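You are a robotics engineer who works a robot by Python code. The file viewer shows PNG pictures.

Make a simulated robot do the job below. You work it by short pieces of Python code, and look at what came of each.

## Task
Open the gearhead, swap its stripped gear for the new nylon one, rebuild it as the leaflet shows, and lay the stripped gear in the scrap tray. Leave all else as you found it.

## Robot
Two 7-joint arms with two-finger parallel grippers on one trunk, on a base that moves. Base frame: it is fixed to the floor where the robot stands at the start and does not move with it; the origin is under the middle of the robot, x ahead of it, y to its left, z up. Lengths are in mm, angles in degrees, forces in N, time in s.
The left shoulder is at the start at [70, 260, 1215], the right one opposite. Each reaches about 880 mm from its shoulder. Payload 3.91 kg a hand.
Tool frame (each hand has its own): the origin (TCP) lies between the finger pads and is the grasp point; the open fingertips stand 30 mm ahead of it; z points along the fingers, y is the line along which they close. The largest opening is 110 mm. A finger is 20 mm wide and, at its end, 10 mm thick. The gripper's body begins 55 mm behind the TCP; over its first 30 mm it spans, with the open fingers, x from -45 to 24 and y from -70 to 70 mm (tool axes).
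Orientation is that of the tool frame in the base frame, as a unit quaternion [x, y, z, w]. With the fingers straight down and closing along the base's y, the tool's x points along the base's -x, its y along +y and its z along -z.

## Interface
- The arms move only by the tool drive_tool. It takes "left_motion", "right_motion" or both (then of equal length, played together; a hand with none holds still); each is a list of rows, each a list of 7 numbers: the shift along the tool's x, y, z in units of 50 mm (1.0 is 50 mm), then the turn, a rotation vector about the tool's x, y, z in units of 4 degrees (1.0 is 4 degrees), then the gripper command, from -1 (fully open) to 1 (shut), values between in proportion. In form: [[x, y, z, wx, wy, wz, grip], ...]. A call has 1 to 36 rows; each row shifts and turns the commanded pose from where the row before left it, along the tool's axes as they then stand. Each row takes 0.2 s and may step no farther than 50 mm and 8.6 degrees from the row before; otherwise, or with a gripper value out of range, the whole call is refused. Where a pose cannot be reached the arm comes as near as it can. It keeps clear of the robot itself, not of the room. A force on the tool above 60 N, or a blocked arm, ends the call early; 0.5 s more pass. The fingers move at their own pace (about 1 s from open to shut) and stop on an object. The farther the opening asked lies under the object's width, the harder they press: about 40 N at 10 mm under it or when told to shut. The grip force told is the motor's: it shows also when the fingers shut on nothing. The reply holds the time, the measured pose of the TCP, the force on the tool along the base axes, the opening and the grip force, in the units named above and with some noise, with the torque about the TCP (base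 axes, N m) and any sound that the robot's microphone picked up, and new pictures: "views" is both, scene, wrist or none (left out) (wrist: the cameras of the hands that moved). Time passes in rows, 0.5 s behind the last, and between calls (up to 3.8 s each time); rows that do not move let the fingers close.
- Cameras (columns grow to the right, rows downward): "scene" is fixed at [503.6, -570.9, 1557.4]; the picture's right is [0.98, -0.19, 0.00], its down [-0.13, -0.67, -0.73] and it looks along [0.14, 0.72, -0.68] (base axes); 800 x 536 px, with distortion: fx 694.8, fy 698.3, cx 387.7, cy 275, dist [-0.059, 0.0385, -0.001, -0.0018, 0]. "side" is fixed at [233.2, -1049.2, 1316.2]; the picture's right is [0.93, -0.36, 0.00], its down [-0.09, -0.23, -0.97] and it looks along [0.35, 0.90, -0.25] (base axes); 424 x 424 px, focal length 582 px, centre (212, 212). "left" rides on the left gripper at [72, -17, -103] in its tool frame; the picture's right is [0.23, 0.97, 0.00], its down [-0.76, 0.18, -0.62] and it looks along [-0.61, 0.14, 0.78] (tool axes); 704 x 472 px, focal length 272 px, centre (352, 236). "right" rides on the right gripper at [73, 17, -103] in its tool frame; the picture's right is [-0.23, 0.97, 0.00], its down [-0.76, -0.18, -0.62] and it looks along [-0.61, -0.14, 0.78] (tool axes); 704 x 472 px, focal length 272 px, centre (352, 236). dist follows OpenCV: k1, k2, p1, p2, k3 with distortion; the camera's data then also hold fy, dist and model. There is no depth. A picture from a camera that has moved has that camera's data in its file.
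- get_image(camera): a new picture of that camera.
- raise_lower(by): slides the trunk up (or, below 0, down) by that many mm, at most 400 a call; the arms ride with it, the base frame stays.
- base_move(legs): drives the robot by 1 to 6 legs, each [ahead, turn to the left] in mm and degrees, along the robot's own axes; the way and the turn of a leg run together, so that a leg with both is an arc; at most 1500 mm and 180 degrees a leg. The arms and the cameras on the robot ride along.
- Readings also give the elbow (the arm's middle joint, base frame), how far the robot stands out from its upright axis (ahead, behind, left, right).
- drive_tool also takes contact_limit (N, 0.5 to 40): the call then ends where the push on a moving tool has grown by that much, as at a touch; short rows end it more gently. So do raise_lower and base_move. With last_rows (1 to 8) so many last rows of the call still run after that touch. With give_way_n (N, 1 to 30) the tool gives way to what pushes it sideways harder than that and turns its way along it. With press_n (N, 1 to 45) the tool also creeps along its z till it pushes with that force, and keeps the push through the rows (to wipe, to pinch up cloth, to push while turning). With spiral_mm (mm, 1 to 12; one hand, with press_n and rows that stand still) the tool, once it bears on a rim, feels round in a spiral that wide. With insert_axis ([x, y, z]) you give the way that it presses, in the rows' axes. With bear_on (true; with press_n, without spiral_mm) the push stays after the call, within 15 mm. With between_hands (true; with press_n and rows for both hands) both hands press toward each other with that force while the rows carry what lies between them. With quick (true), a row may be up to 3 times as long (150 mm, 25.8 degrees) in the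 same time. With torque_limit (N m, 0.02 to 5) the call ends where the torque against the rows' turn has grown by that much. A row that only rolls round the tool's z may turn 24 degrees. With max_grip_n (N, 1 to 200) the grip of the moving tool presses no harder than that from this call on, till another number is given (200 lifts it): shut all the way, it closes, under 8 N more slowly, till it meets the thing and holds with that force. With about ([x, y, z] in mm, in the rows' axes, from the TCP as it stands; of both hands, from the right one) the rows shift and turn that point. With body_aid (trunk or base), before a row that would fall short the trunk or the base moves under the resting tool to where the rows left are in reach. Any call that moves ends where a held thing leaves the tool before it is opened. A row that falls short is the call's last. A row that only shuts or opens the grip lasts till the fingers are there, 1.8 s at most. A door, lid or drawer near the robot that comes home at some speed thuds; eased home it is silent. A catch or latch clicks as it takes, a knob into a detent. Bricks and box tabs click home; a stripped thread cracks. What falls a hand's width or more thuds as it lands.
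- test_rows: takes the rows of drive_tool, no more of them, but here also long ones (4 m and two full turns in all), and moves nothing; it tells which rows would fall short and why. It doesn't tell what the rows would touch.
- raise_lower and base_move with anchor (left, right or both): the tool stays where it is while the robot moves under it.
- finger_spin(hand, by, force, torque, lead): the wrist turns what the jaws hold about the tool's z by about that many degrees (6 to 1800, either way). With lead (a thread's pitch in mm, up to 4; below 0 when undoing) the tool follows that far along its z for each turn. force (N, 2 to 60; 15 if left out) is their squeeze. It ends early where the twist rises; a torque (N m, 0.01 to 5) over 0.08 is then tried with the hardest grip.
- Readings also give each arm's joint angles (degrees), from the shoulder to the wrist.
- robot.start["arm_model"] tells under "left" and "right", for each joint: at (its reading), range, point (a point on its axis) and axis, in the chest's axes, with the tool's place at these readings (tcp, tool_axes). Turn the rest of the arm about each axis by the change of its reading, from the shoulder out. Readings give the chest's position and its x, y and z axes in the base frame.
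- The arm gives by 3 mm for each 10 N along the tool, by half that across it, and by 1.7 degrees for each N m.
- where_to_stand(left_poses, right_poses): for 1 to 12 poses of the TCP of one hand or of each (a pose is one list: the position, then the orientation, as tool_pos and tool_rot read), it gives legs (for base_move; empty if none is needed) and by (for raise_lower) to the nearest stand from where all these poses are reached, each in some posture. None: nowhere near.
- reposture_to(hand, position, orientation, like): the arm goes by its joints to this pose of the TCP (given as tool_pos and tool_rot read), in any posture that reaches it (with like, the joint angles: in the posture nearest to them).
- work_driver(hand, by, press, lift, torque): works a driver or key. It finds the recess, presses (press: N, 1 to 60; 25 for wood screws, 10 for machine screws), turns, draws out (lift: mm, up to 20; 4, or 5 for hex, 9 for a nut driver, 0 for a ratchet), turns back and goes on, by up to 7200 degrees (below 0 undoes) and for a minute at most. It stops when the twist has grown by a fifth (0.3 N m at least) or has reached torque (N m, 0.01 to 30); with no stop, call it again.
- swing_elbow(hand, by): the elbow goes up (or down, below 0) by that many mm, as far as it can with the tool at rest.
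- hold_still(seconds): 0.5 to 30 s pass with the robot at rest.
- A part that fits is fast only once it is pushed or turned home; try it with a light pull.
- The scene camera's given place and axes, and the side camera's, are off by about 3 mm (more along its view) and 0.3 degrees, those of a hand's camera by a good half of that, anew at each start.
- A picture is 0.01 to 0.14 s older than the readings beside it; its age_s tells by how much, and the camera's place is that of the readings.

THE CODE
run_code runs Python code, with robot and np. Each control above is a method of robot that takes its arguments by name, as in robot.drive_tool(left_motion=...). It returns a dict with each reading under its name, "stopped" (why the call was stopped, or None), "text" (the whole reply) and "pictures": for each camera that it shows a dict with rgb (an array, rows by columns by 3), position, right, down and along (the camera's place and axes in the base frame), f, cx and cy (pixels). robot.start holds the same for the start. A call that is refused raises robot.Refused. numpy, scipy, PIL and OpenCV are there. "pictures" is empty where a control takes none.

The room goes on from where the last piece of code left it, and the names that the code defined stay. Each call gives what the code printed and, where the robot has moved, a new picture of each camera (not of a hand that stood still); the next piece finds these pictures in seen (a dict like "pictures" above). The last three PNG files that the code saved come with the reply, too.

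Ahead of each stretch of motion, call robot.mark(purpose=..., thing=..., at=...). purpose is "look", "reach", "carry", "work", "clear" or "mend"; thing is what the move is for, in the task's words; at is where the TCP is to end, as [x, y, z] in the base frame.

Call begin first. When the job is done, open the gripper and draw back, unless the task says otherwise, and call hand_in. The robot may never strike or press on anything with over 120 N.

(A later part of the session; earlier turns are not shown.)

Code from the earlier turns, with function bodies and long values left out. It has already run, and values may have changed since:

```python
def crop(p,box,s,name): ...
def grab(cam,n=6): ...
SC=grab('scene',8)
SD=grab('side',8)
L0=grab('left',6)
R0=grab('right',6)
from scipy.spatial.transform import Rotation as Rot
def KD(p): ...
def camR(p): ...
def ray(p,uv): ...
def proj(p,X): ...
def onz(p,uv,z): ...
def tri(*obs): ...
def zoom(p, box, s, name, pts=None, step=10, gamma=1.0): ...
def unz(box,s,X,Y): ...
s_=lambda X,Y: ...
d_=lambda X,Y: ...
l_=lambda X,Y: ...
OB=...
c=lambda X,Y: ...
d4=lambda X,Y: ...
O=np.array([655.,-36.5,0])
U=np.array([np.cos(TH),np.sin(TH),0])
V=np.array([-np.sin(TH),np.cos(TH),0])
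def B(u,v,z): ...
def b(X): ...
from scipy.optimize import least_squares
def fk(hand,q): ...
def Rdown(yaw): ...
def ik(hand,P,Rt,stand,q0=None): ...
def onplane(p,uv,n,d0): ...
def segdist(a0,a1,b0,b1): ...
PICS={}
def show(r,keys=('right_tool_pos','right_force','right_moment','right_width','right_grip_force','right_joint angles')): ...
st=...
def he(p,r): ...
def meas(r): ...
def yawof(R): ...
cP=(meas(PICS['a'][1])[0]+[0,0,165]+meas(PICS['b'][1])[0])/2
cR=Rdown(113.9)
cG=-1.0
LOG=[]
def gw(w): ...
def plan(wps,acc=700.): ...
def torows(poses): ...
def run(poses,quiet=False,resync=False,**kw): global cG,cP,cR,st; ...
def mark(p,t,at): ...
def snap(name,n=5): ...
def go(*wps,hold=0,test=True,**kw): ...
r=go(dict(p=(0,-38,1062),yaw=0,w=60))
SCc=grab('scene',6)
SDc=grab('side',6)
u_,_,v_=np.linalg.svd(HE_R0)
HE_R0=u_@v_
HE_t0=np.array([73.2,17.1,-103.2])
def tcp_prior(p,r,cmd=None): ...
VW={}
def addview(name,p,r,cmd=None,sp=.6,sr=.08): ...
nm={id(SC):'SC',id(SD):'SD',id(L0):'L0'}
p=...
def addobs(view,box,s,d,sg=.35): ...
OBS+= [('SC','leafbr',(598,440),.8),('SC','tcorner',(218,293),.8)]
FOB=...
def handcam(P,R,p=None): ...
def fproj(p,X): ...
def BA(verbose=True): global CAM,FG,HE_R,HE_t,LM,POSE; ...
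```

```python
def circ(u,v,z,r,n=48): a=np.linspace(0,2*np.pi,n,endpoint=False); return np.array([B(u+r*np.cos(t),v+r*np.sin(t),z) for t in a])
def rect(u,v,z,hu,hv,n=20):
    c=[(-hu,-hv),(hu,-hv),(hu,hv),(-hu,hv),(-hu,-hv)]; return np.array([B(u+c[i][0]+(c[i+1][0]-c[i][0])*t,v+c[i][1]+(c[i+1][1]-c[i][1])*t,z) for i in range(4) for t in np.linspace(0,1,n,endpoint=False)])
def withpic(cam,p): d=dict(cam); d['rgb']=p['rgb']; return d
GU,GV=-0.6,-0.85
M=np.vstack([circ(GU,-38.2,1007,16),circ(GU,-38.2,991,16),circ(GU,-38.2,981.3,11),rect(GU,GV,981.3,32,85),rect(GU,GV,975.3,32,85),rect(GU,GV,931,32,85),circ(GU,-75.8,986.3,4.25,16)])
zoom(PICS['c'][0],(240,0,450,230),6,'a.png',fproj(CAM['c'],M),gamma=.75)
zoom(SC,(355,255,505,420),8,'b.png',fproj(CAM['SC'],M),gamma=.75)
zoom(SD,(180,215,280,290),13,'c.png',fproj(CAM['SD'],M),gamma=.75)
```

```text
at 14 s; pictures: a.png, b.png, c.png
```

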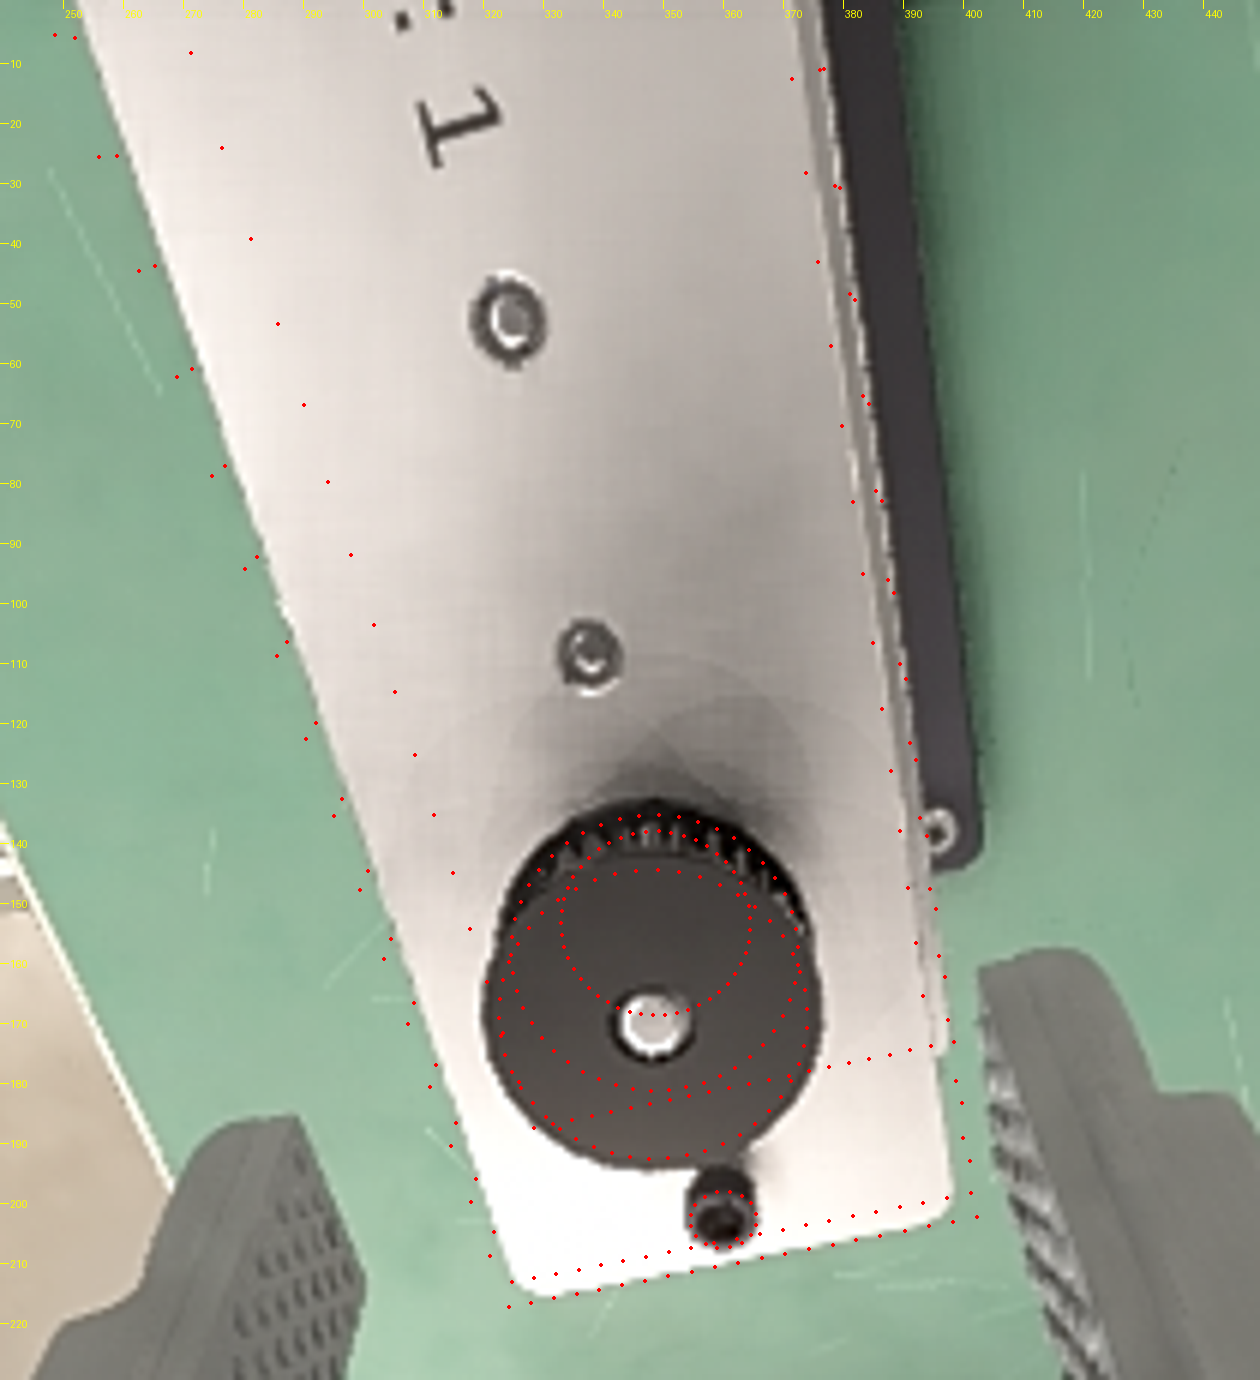

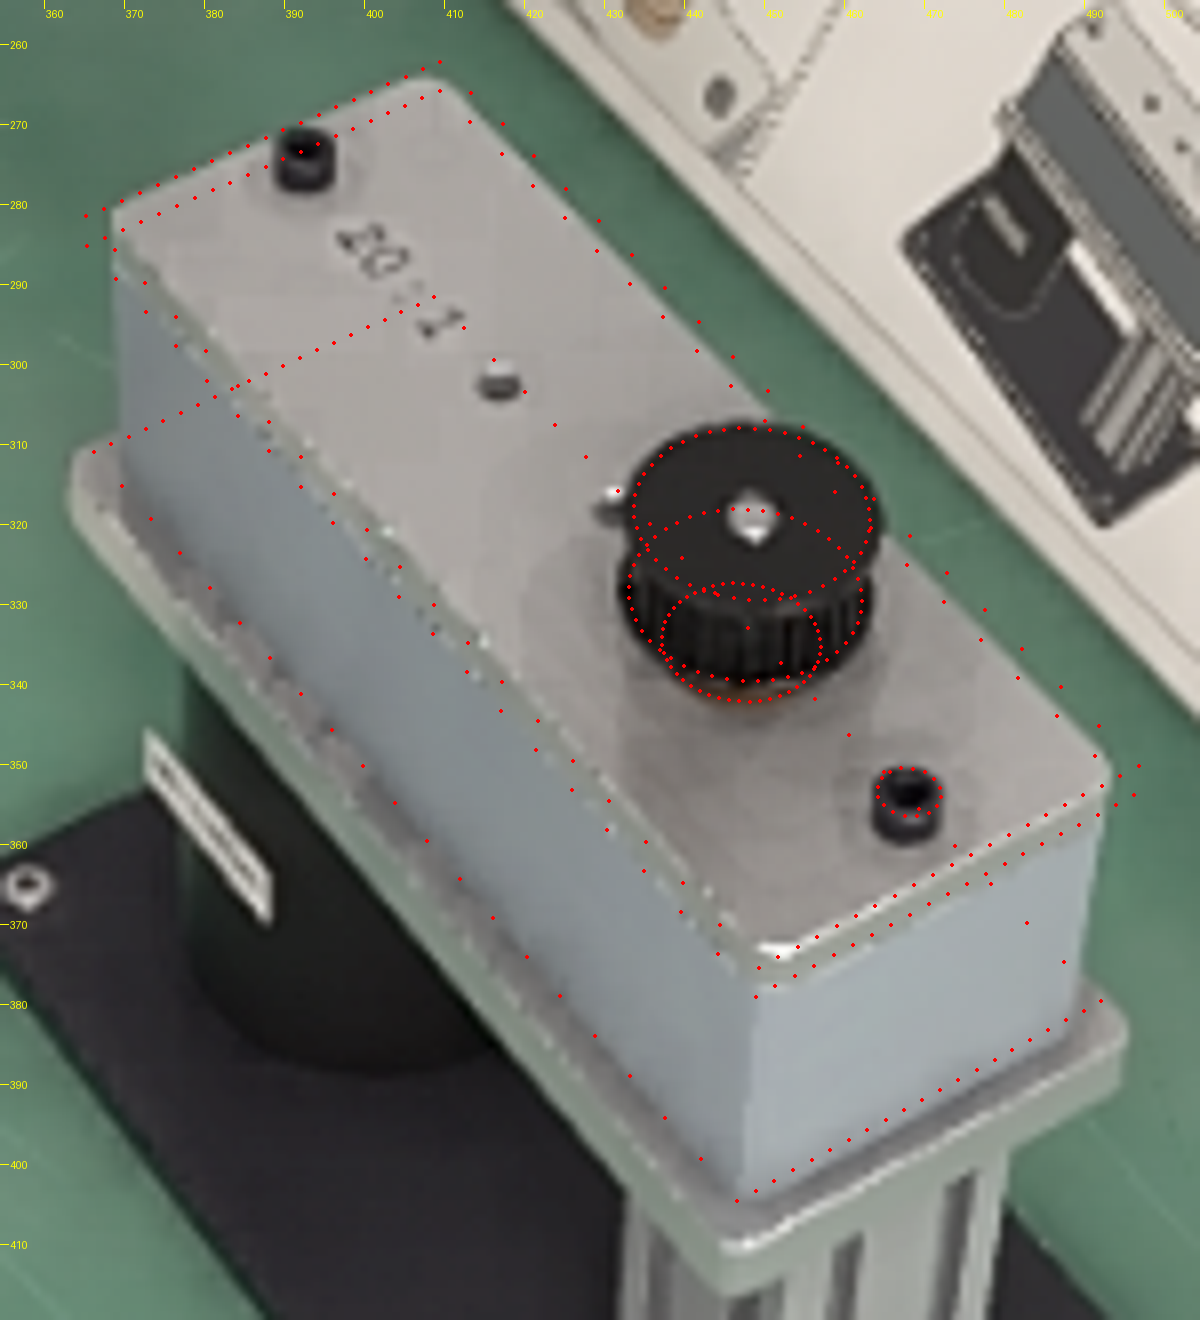

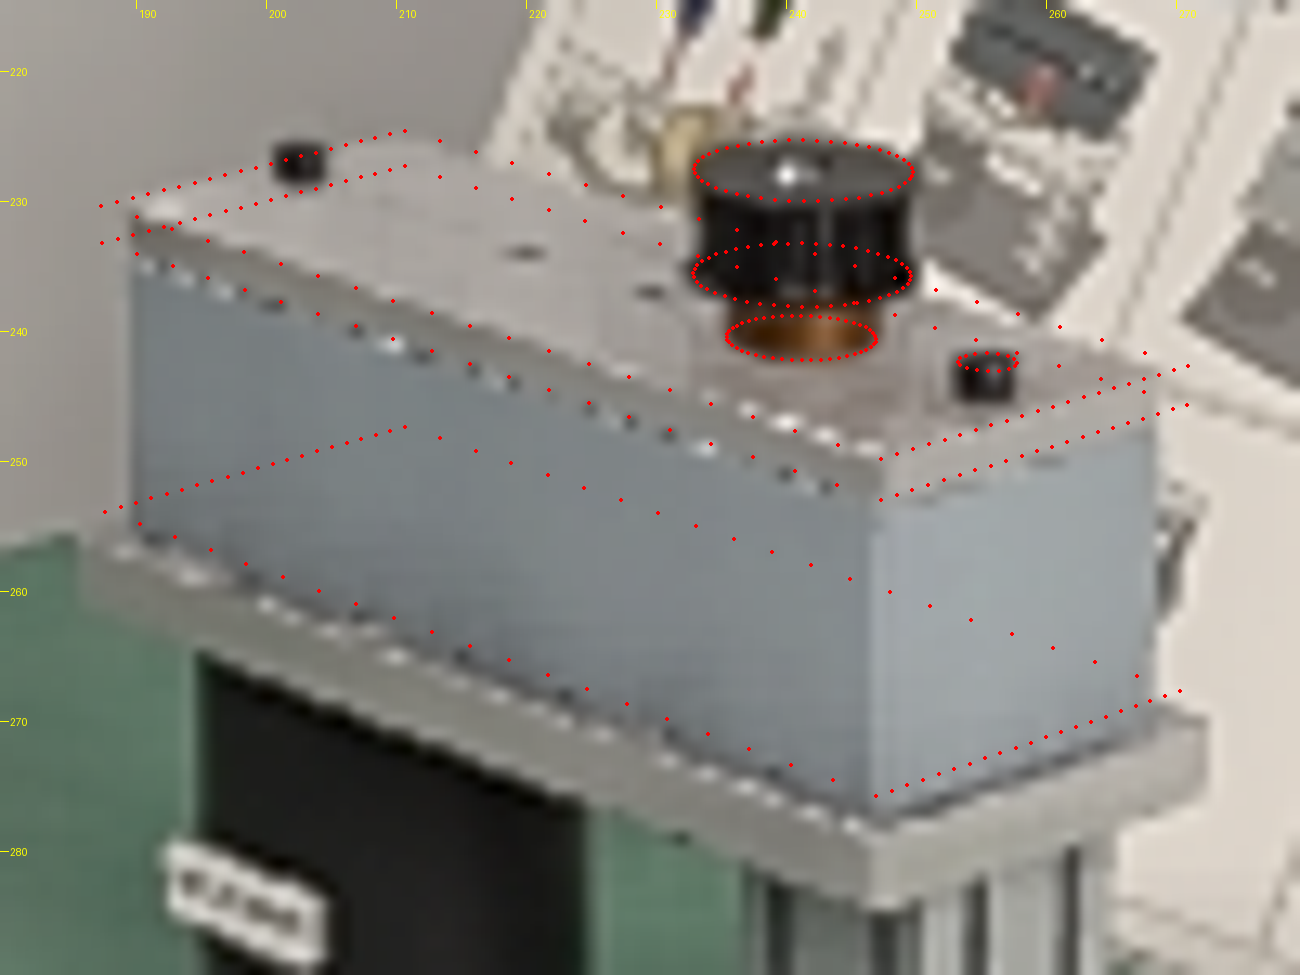

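```python
def grip(w,hold=0,**kw):
    return run([(cP,cR,gw(w))]*(1+hold),**kw)
mark('reach','pulley',(-0.6,-38.2,1021.5))
r=go(dict(p=(-0.5,-38.2,1021.5),w=50,v=120))
p=snap('pulley_open')
r=grip(0)
p=snap('pulley_grip'); zoom(p,(240,100,460,300),6,'a.png',gamma=.75)
```

```text
t=14.7 stop=None uvz [  -0.65  -37.74 1021.6 ] yaw 0.0 tilt [-0.19 -0.13] F [-0.52 -0.23  0.2 ] M [ 0.02 -0.01 -0.02] w 50.1 g 0.2 q [  94.   34. -121.  130.  -65.  -15.  -65.]
   extra {"right joints allow a turn about the tool's z of": [230.0, -100.0]}
   rows 3 meas-cmd [-0.15  0.46  0.1 ] rot [-0.13  0.19  0.05]
   TEXT ["right joints allow a turn about the tool's z of: [230.0, -100.0]"]
t=15.9 stop=None uvz [  -0.69  -37.3  1021.5 ] yaw 0.0 tilt [ 0.06 -0.09] F [ 0.69 -0.7   0.6 ] M [-0.08 -0.12 -0.01] w 34.9 g 39.9 q [  94.   34. -121.  130.  -65.  -15.  -64.]
   extra {'left_mean force': [0.06, 0.18, 0.13], 'right_mean force': [0.67, -0.04, 0.65], "right joints allow a turn about the tool's z of": [230.0, -100.0]}
   rows 1 meas-cmd [-0.19  0.9   0.  ] rot [-0.09 -0.06  0.05]
   TEXT ['left_mean force: [0.06, 0.18, 0.13]', 'right_mean force: [0.67, -0.04, 0.65]', "right joints allow a turn about the tool's z of: [230.0, -100.0]"]
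at 16 s; pictures: scene, right, side, a.png
```

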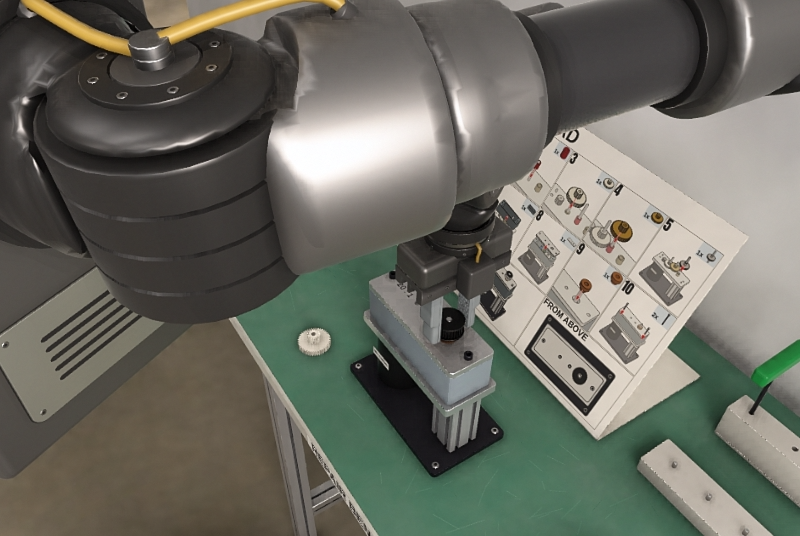

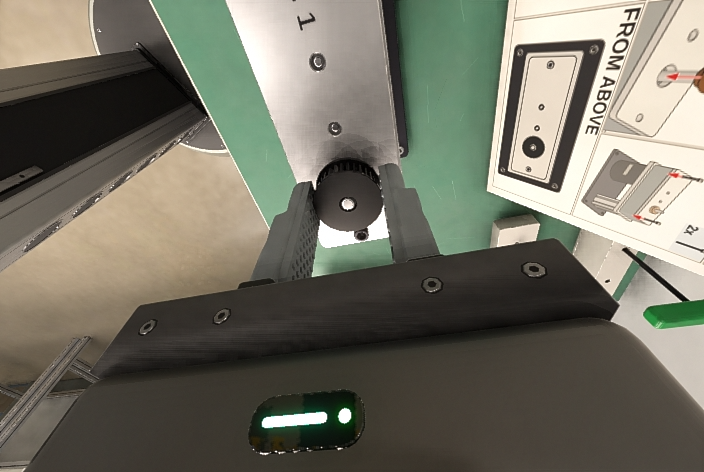

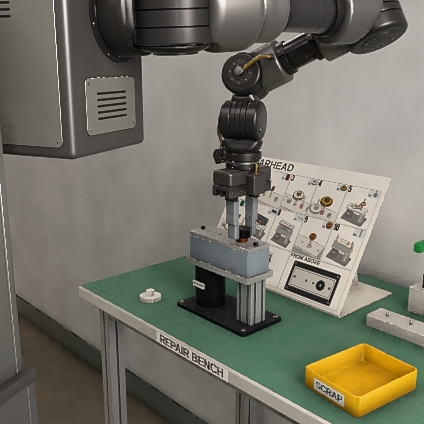

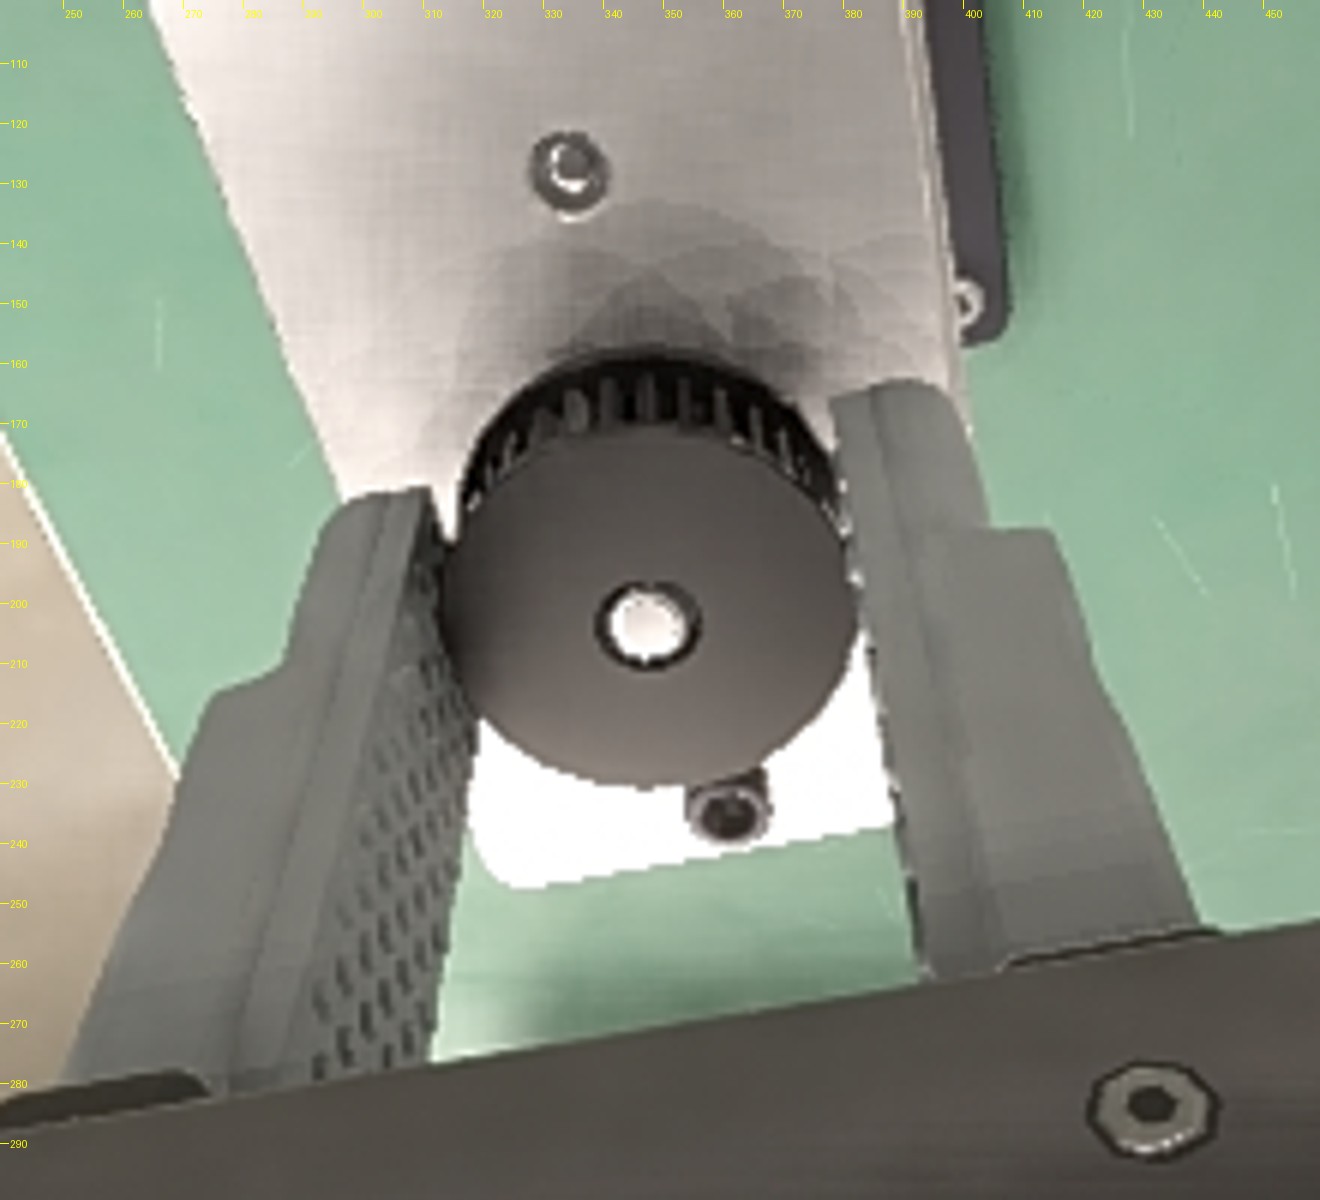

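```python
def show(r):
    P,R=meas(r); tilt=np.degrees([R[:,2]@U,R[:,2]@V]); F=np.array(r.get('right_mean force',r['right_force'])); M=np.array(r['right_moment'])
    print('t=%.1f stop=%s'%(r['clock'],r['stopped']),'uvz',b(P),'yaw %.1f'%yawof(R),'tilt',tilt,'F',np.array([F@U,F@V,F[2]]),'M',np.array([M@U,M@V,M[2]]),'w',r['right_width'],'g',r['right_grip_force'],'q',np.round(r['right_joint angles']))
def extra(r):
    t=[l for l in r['text'].split('\n') if l.split(':')[0] not in robot.start and 'mean force' not in l and 'joints allow' not in l]
    if t: print('   TEXT',t)
def run(poses,quiet=False,resync=False,**kw):
    global cP,cR,cG,st
    rows=torows(poses)
    r=robot.drive_tool(right_motion=rows,**kw); st=r
    P,R=meas(r); cG=poses[-1][2]
    if r['stopped'] is None and not resync: cP,cR=poses[-1][0],poses[-1][1]
    else: cP,cR=P,R
    LOG.append((cP.copy(),cR.copy(),r))
    if not quiet:
        show(r); d=P-poses[-1][0]; e=np.degrees(Rot.from_matrix(R@poses[-1][1].T).as_rotvec())
        print('   rows',len(rows),'meas-cmd',np.array([d@U,d@V,d[2]]),'rot',np.array([e@U,e@V,e[2]])); extra(r)
    return r
mark('work','pulley',(-0.5,-38.2,1047))
r=go(dict(p=(-0.5,-38.2,1047),v=25),contact_limit=38)
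p=snap('pulley_up'); zoom(p,(240,100,460,300),6,'a.png',gamma=.75)
zoom(grab('side',4),(210,180,280,255),13,'b.png',gamma=.75)
```

```text
t=17.6 stop=None uvz [  -1.1   -37.24 1046.3 ] yaw -0.0 tilt [-0.16  0.03] F [ 0.81  0.43 -0.2 ] M [-0.01  0.01  0.  ] w 34.9 g 39.3 q [  98.   34. -120.  133.  -67.  -12.  -62.]
   rows 6 meas-cmd [-0.6   0.96 -0.7 ] rot [ 0.03  0.16 -0.02]
   TEXT ['heard: pop']
at 18 s; pictures: scene, right, side, a.png, b.png
```

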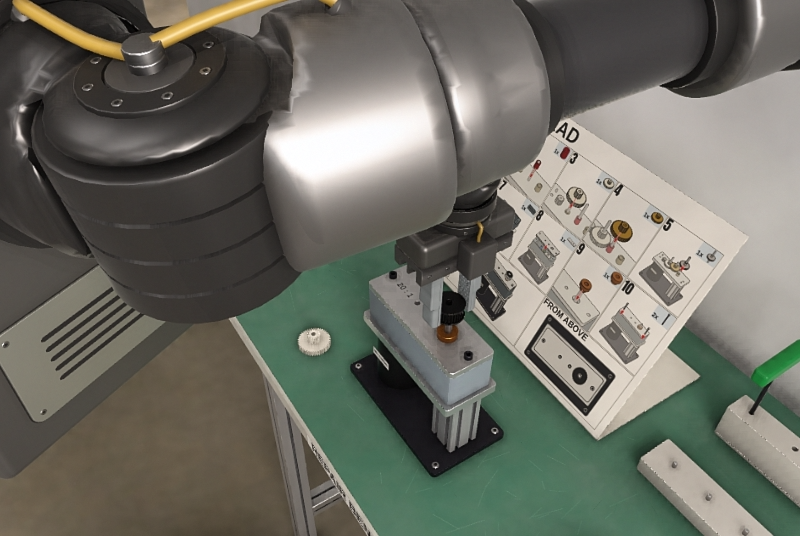

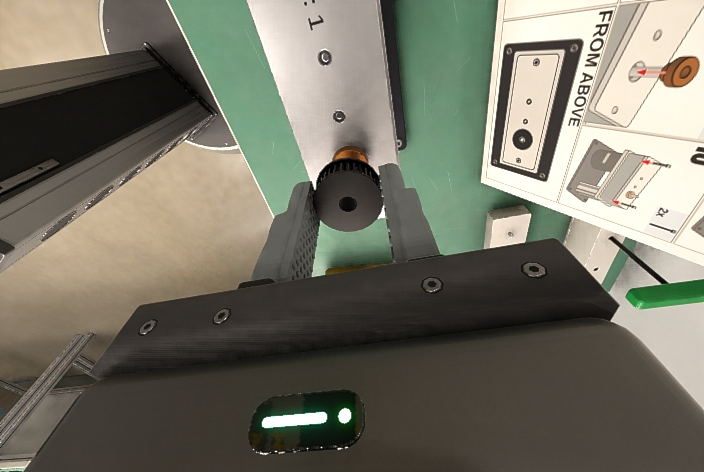

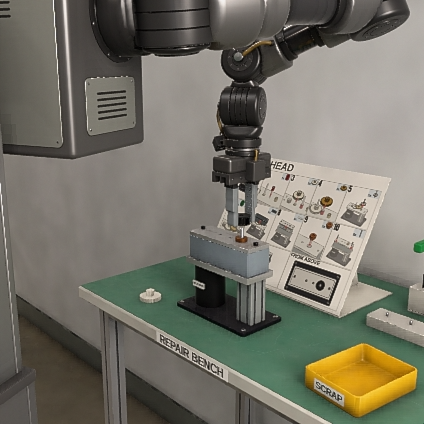

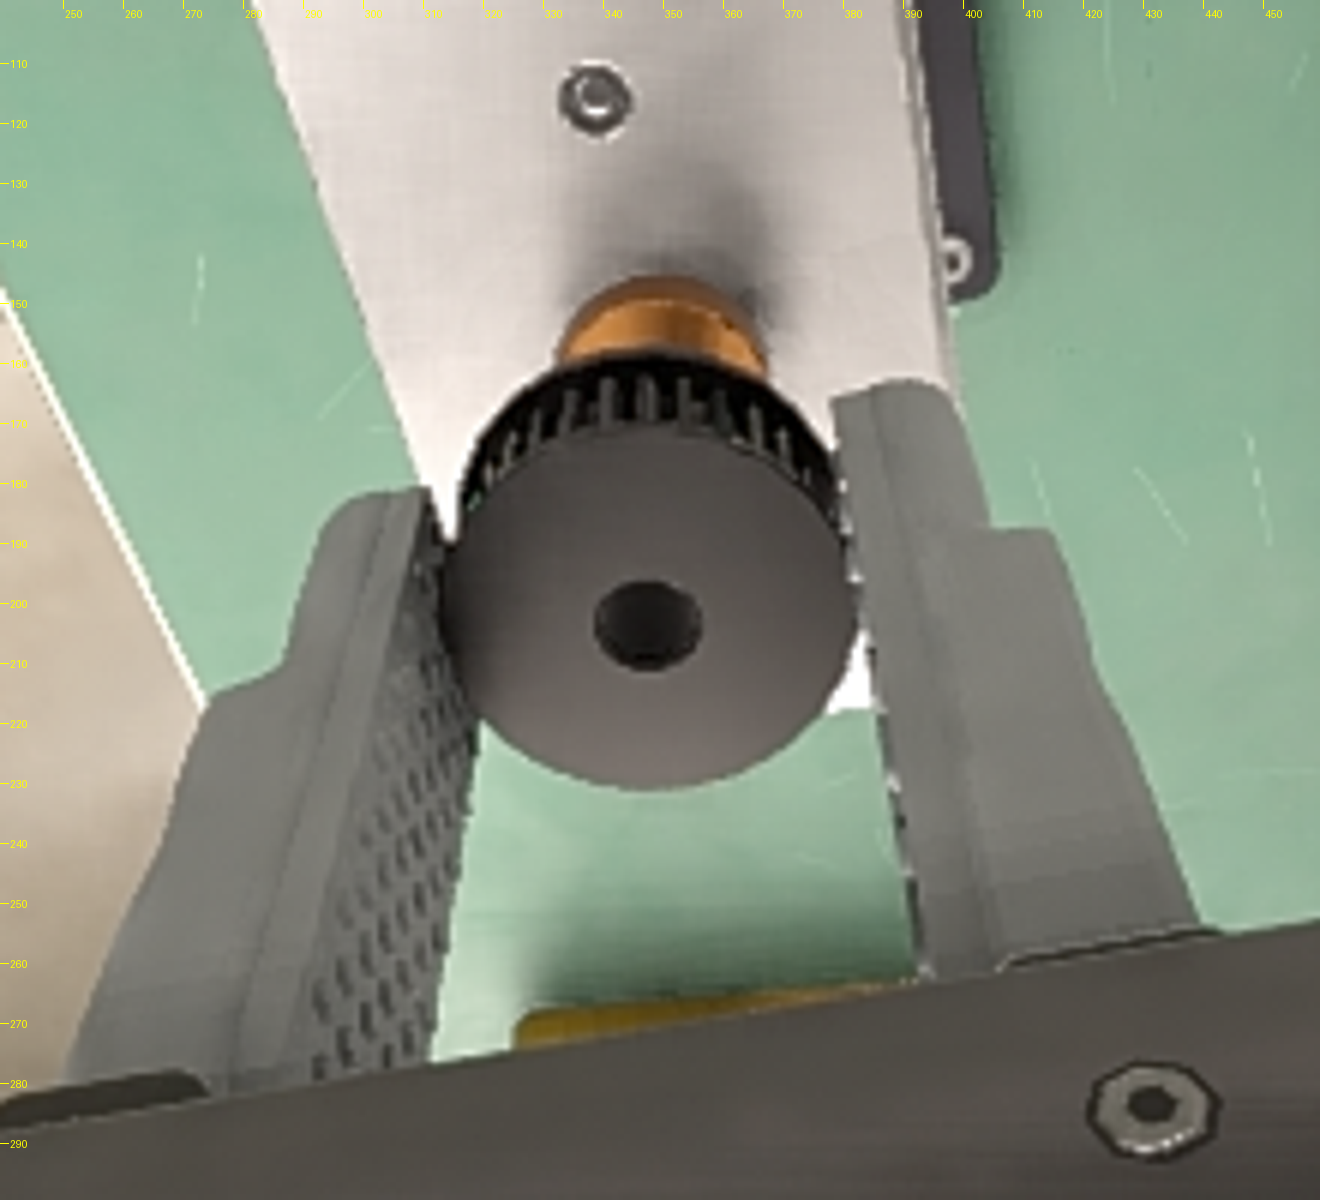

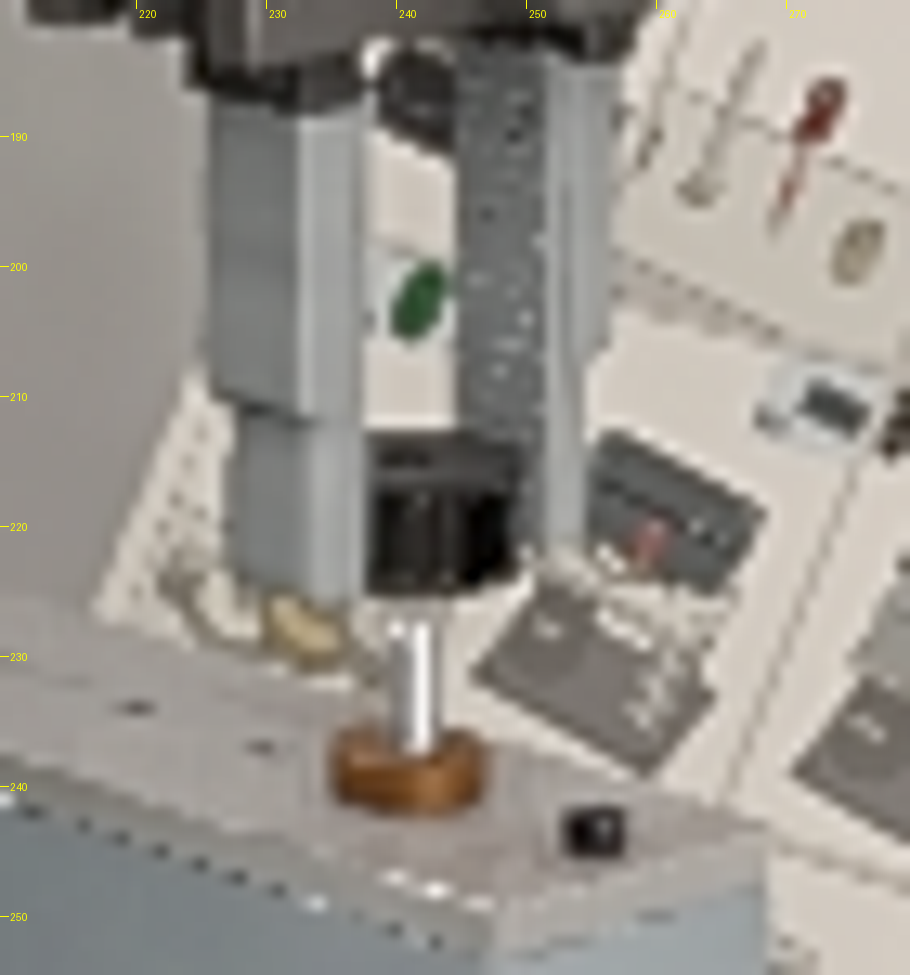

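```python
cP=cP+B(-0.3,0.6,-0.3)-O   # running correction of the commanded pose from the readings
mark('carry','pulley',(-10,-222,851))
r=go(dict(p=(-10,-222,1050),r=110),dict(p=(-10,-222,858)))
p=snap('pulley_pre')
r=go(dict(p=(-10,-222,846),v=10),contact_limit=3)
p=snap('pulley_down')
```

```text
t=20.6 stop=None uvz [ -11.96 -222.56  858.  ] yaw -0.0 tilt [-0.16  0.03] F [-0.24 -0.34 -0.1 ] M [ 0.01  0.01 -0.02] w 34.9 g 39.8 q [  65.   62. -122.  114.  -42.  -30. -114.]
   rows 10 meas-cmd [-1.96 -0.56  0.  ] rot [ 0.03  0.16 -0.02]
t=22.4 stop=stopped in row 6 (right hand): the force on the tool changed by as much as was asked; the commanded pose now lies on the row's line, as far along as the tool got uvz [ -10.78 -221.73  849.8 ] yaw -0.0 tilt [-0.16  0.03] F [-1.02 -0.68  0.8 ] M [-0.03 -0.03  0.01] w 34.9 g 39.7 q [  64.   62. -122.  113.  -40.  -30. -115.]
   rows 7 meas-cmd [-0.78  0.27  3.8 ] rot [ 0.03  0.16 -0.02]
   TEXT ["stopped in row 6 (right hand): the force on the tool changed by as much as was asked; the commanded pose now lies on the row's line, as far along as the tool got"]
at 22 s; pictures: scene, right, side
```

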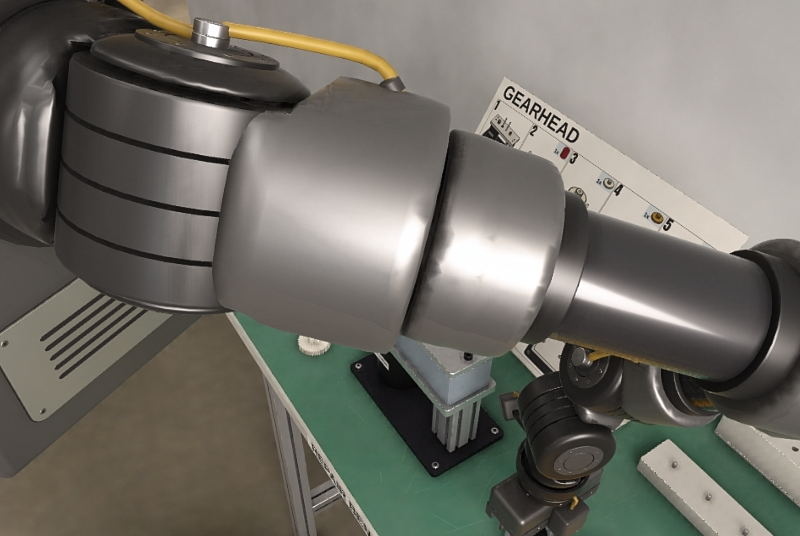

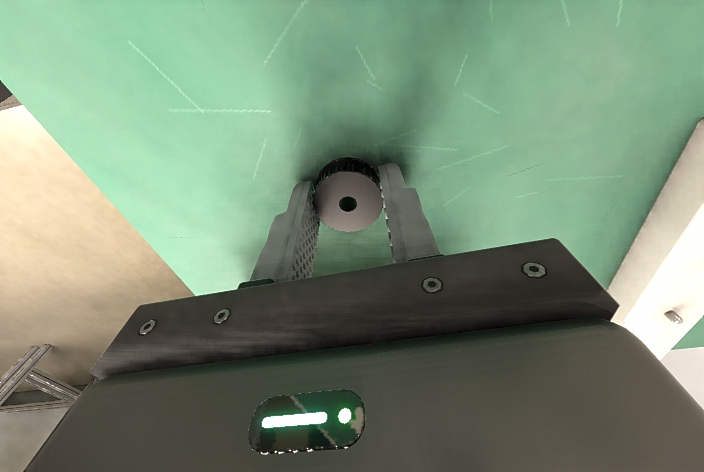

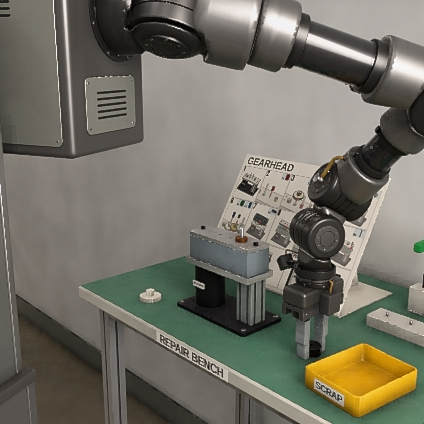

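```python
cP=B(-10,-222,849.8); cR=Rdown(0)
def run(poses,quiet=False,resync=False,**kw):
    global cP,cR,cG,st
    rows=torows(poses); P0=cP.copy()
    r=robot.drive_tool(right_motion=rows,**kw); st=r
    P,R=meas(r); cG=poses[-1][2]
    if r['stopped'] is None and not resync: cP,cR=poses[-1][0],poses[-1][1]
    elif r['stopped'] and "lies on the row's line" in r['stopped'] and not resync:
        pts=[P0]+[q[0] for q in poses]; best=None
        for i in range(len(poses)):
            d=pts[i+1]-pts[i]; t=np.clip((P-pts[i])@d/max(d@d,1e-9),0,1); x=pts[i]+t*d
            if best is None or np.linalg.norm(x-P)<best[0]: best=(np.linalg.norm(x-P),x,i)
        cP=best[1]; cR=poses[best[2]][1]
    else: cP,cR=P,R
    LOG.append((cP.copy(),cR.copy(),r))
    if not quiet:
        show(r); d=P-poses[-1][0]; e=np.degrees(Rot.from_matrix(R@poses[-1][1].T).as_rotvec())
        print('   rows',len(rows),'meas-cmd',np.array([d@U,d@V,d[2]]),'rot',np.array([e@U,e@V,e[2]]),'cmd',b(cP)); extra(r)
    return r
def hview(name):
    p,r,P,R=PICS[name]; P,R=tcp_prior(p,r,(P,R)); return handcam(P,R,p)
for z in (0,60,80,100,120):
    print(z,[round(b(onz(CAM['SC'],q,z))[0]) for q in [(206,105),(330,246)]],[round(b(onz(CAM['L0'],q,z))[0]) for q in [(434,151),(700,118)]],[round(b(onz(CAM['b'],np.array(q)/2.2,z))[0]) for q in [(1180,430),(1510,491),(5,215),(205,246)]], 'floor edge',[round(b(onz(CAM['b'],np.array(q)/2.2,0))[0]) for q in [(1160,408),(1487,468),(85,205),(205,229)]])
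zoom(PICS['b'][0],(150,190,230,270),12,'a.png',gamma=.8)
zoom(PICS['c'][0],(570,210,704,320),9,'b.png',gamma=.8)
zoom(PICS['a'][0],(100,240,190,330),11,'c.png',gamma=.8)
```

```text
0 [483, 478] [457, 469] [467, 468, 468, 455] floor edge [417, 413, 414, 417]
60 [451, 446] [432, 443] [441, 443, 442, 430] floor edge [417, 413, 414, 417]
80 [441, 436] [423, 434] [433, 434, 434, 422] floor edge [417, 413, 414, 417]
100 [430, 425] [414, 425] [424, 426, 426, 414] floor edge [417, 413, 414, 417]
120 [420, 415] [406, 417] [416, 417, 417, 405] floor edge [417, 413, 414, 417]
at 22 s; pictures: a.png, b.png, c.png
```

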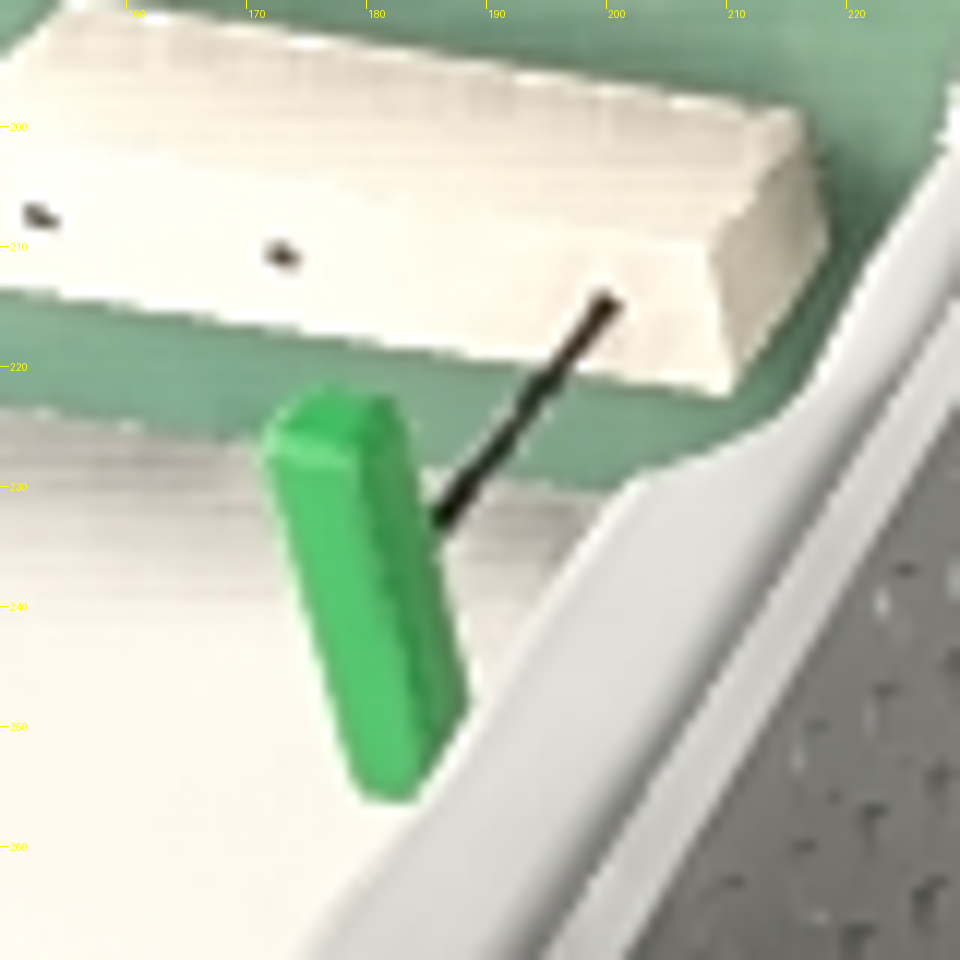

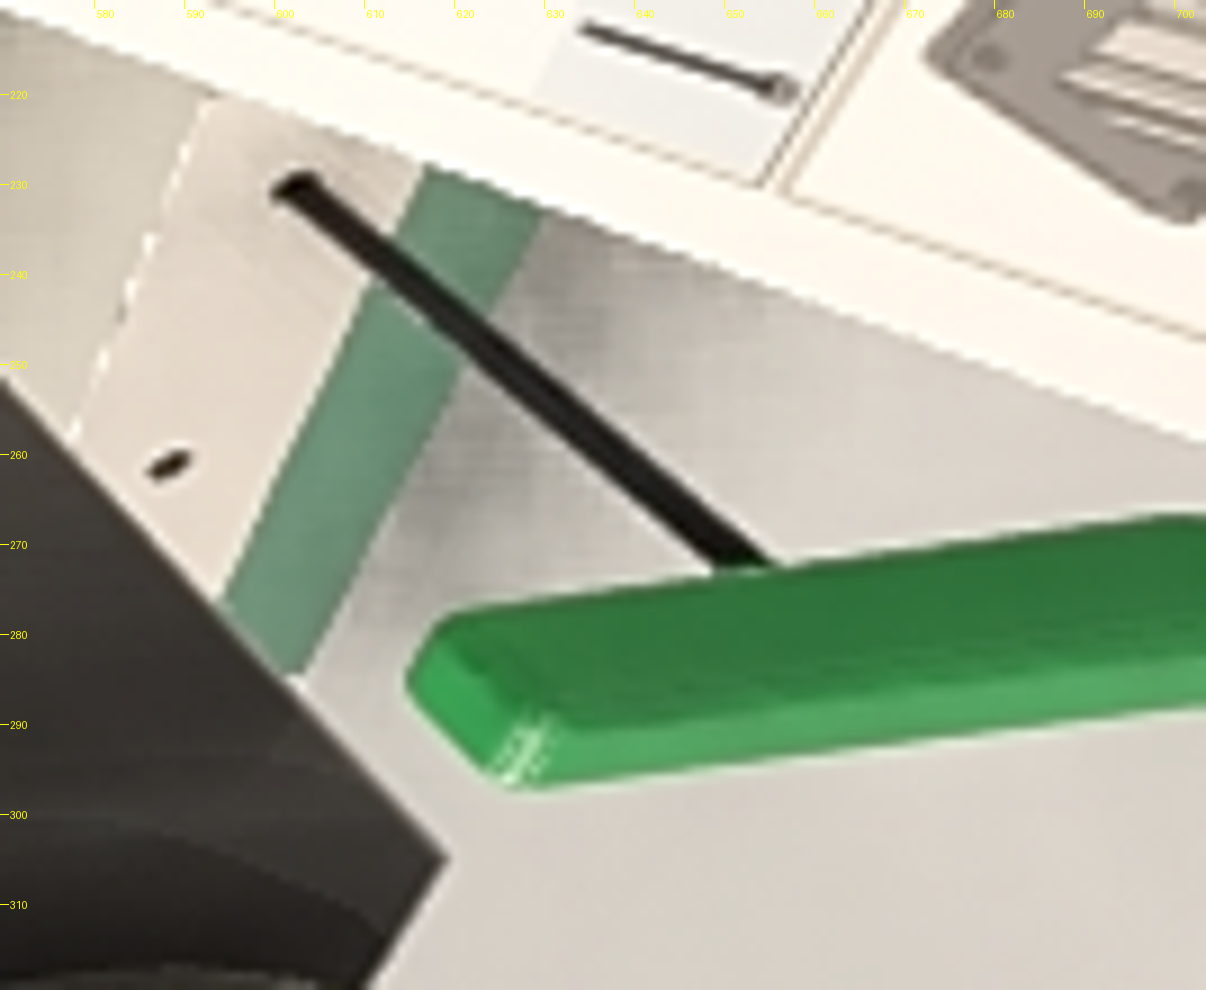

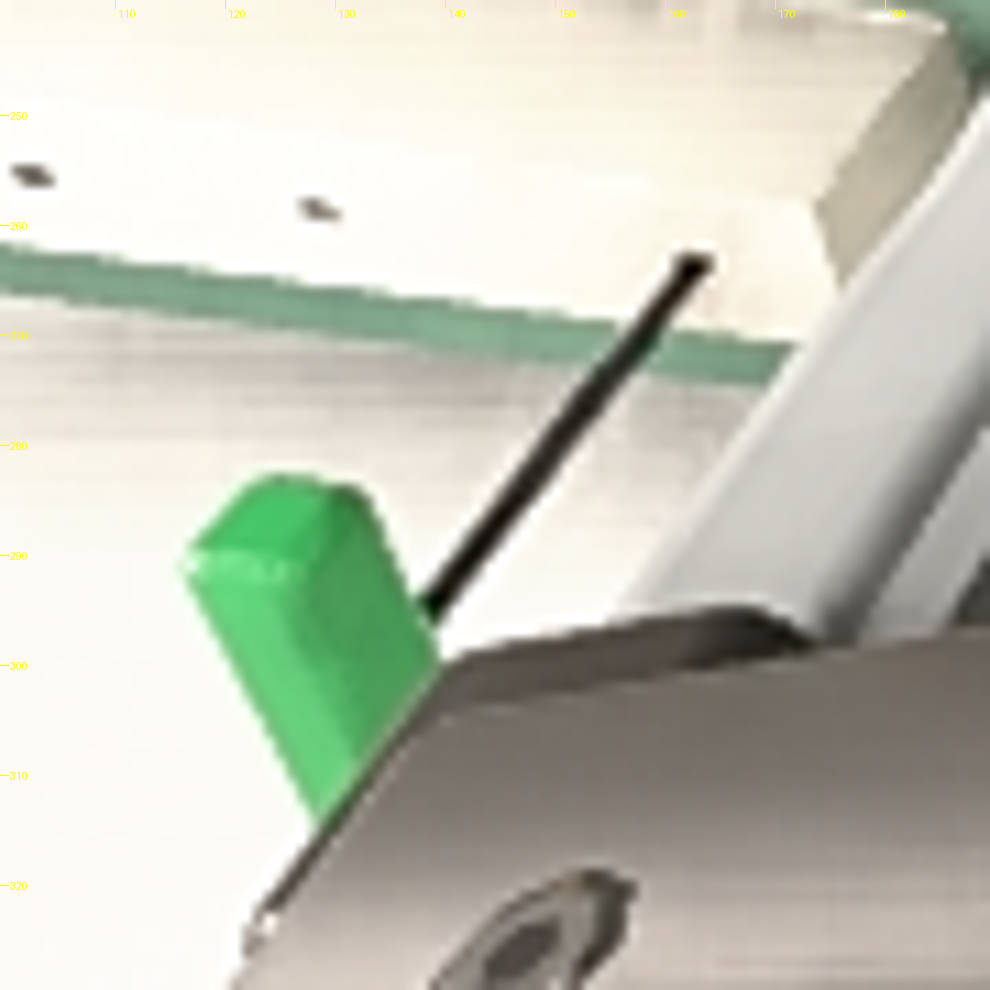

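```python
ub=lambda X,Y:unz((150,190),12,X,Y); ua=lambda X,Y:unz((100,240),11,X,Y); uc=lambda X,Y:unz((570,210),9,X,Y); us=lambda X,Y:unz((720,320),9,X,Y)
for n,o in dict(nearR=[('b',ub(268,452)),('a',ua(183,568)),('SC',us(428,520)),('c',uc(505,788))],nearL=[('b',ub(358,460)),('a',ua(297,578)),('SC',us(330,430)),('c',uc(545,722))]).items():
    X,e=tri(*[(CAM[k],q) for k,q in o]); print(n,b(X),e)
print('far',[b(onz(CAM['b'],ub(*q),975)) for q in [(358,797),(420,803)]], b(onz(CAM['SC'],us(712,172),975)))
addobs('b',(150,190),12,dict(khole=(606,303),sh1=(282,255),sh2=(40,216)),.4)
addobs('a',(100,240),11,dict(khole=(693,263),sh1=(319,209),sh2=(33,175)),.4)
addobs('c',(570,210),9,dict(khole=(295,186),sh1=(169,464)),.4)
BA(False); print({k:b(LM[k]) for k in ['khole','sh1','sh2','rhole']})
ku,kv=297.3,-262.3
M=np.vstack([rect(ku,kv,976,45,8),rect(ku,kv,956,45,8),[B(ku,kv,z) for z in range(872,956,4)]])
zoom(PICS['b'][0],(150,190,230,270),10,'a.png',fproj(CAM['b'],M),gamma=.8)
zoom(PICS['c'][0],(570,210,704,320),7,'b.png',fproj(CAM['c'],M),gamma=.8)
zoom(SC,(720,320,800,440),8,'c.png',fproj(CAM['SC'],M),gamma=.8)
```

```text
nearR [ 259.47 -268.96  971.76] [array([-0.4, -0.4]), array([ 0.1, -0.2]), array([ 0.3, -0.8]), array([ 0.3, -0.4])]
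nearL [ 258.38 -254.25  972.78] [array([-0.5, -0.1]), array([-0.4,  0.1]), array([-0.6,  0.2]), array([ 0.8, -0.7])]
far [array([ 336.48, -267.02,  975.  ]), array([ 335.93, -256.35,  975.  ])] [ 333.85 -255.83  975.  ]
{'khole': array([ 298.73, -262.34,  871.17]), 'sh1': array([ 298.13, -322.22,  871.1 ]), 'sh2': array([ 296.8 , -365.68,  872.42]), 'rhole': array([ 183.72, -402.54,  839.73])}
at 22 s; pictures: a.png, b.png, c.png
```

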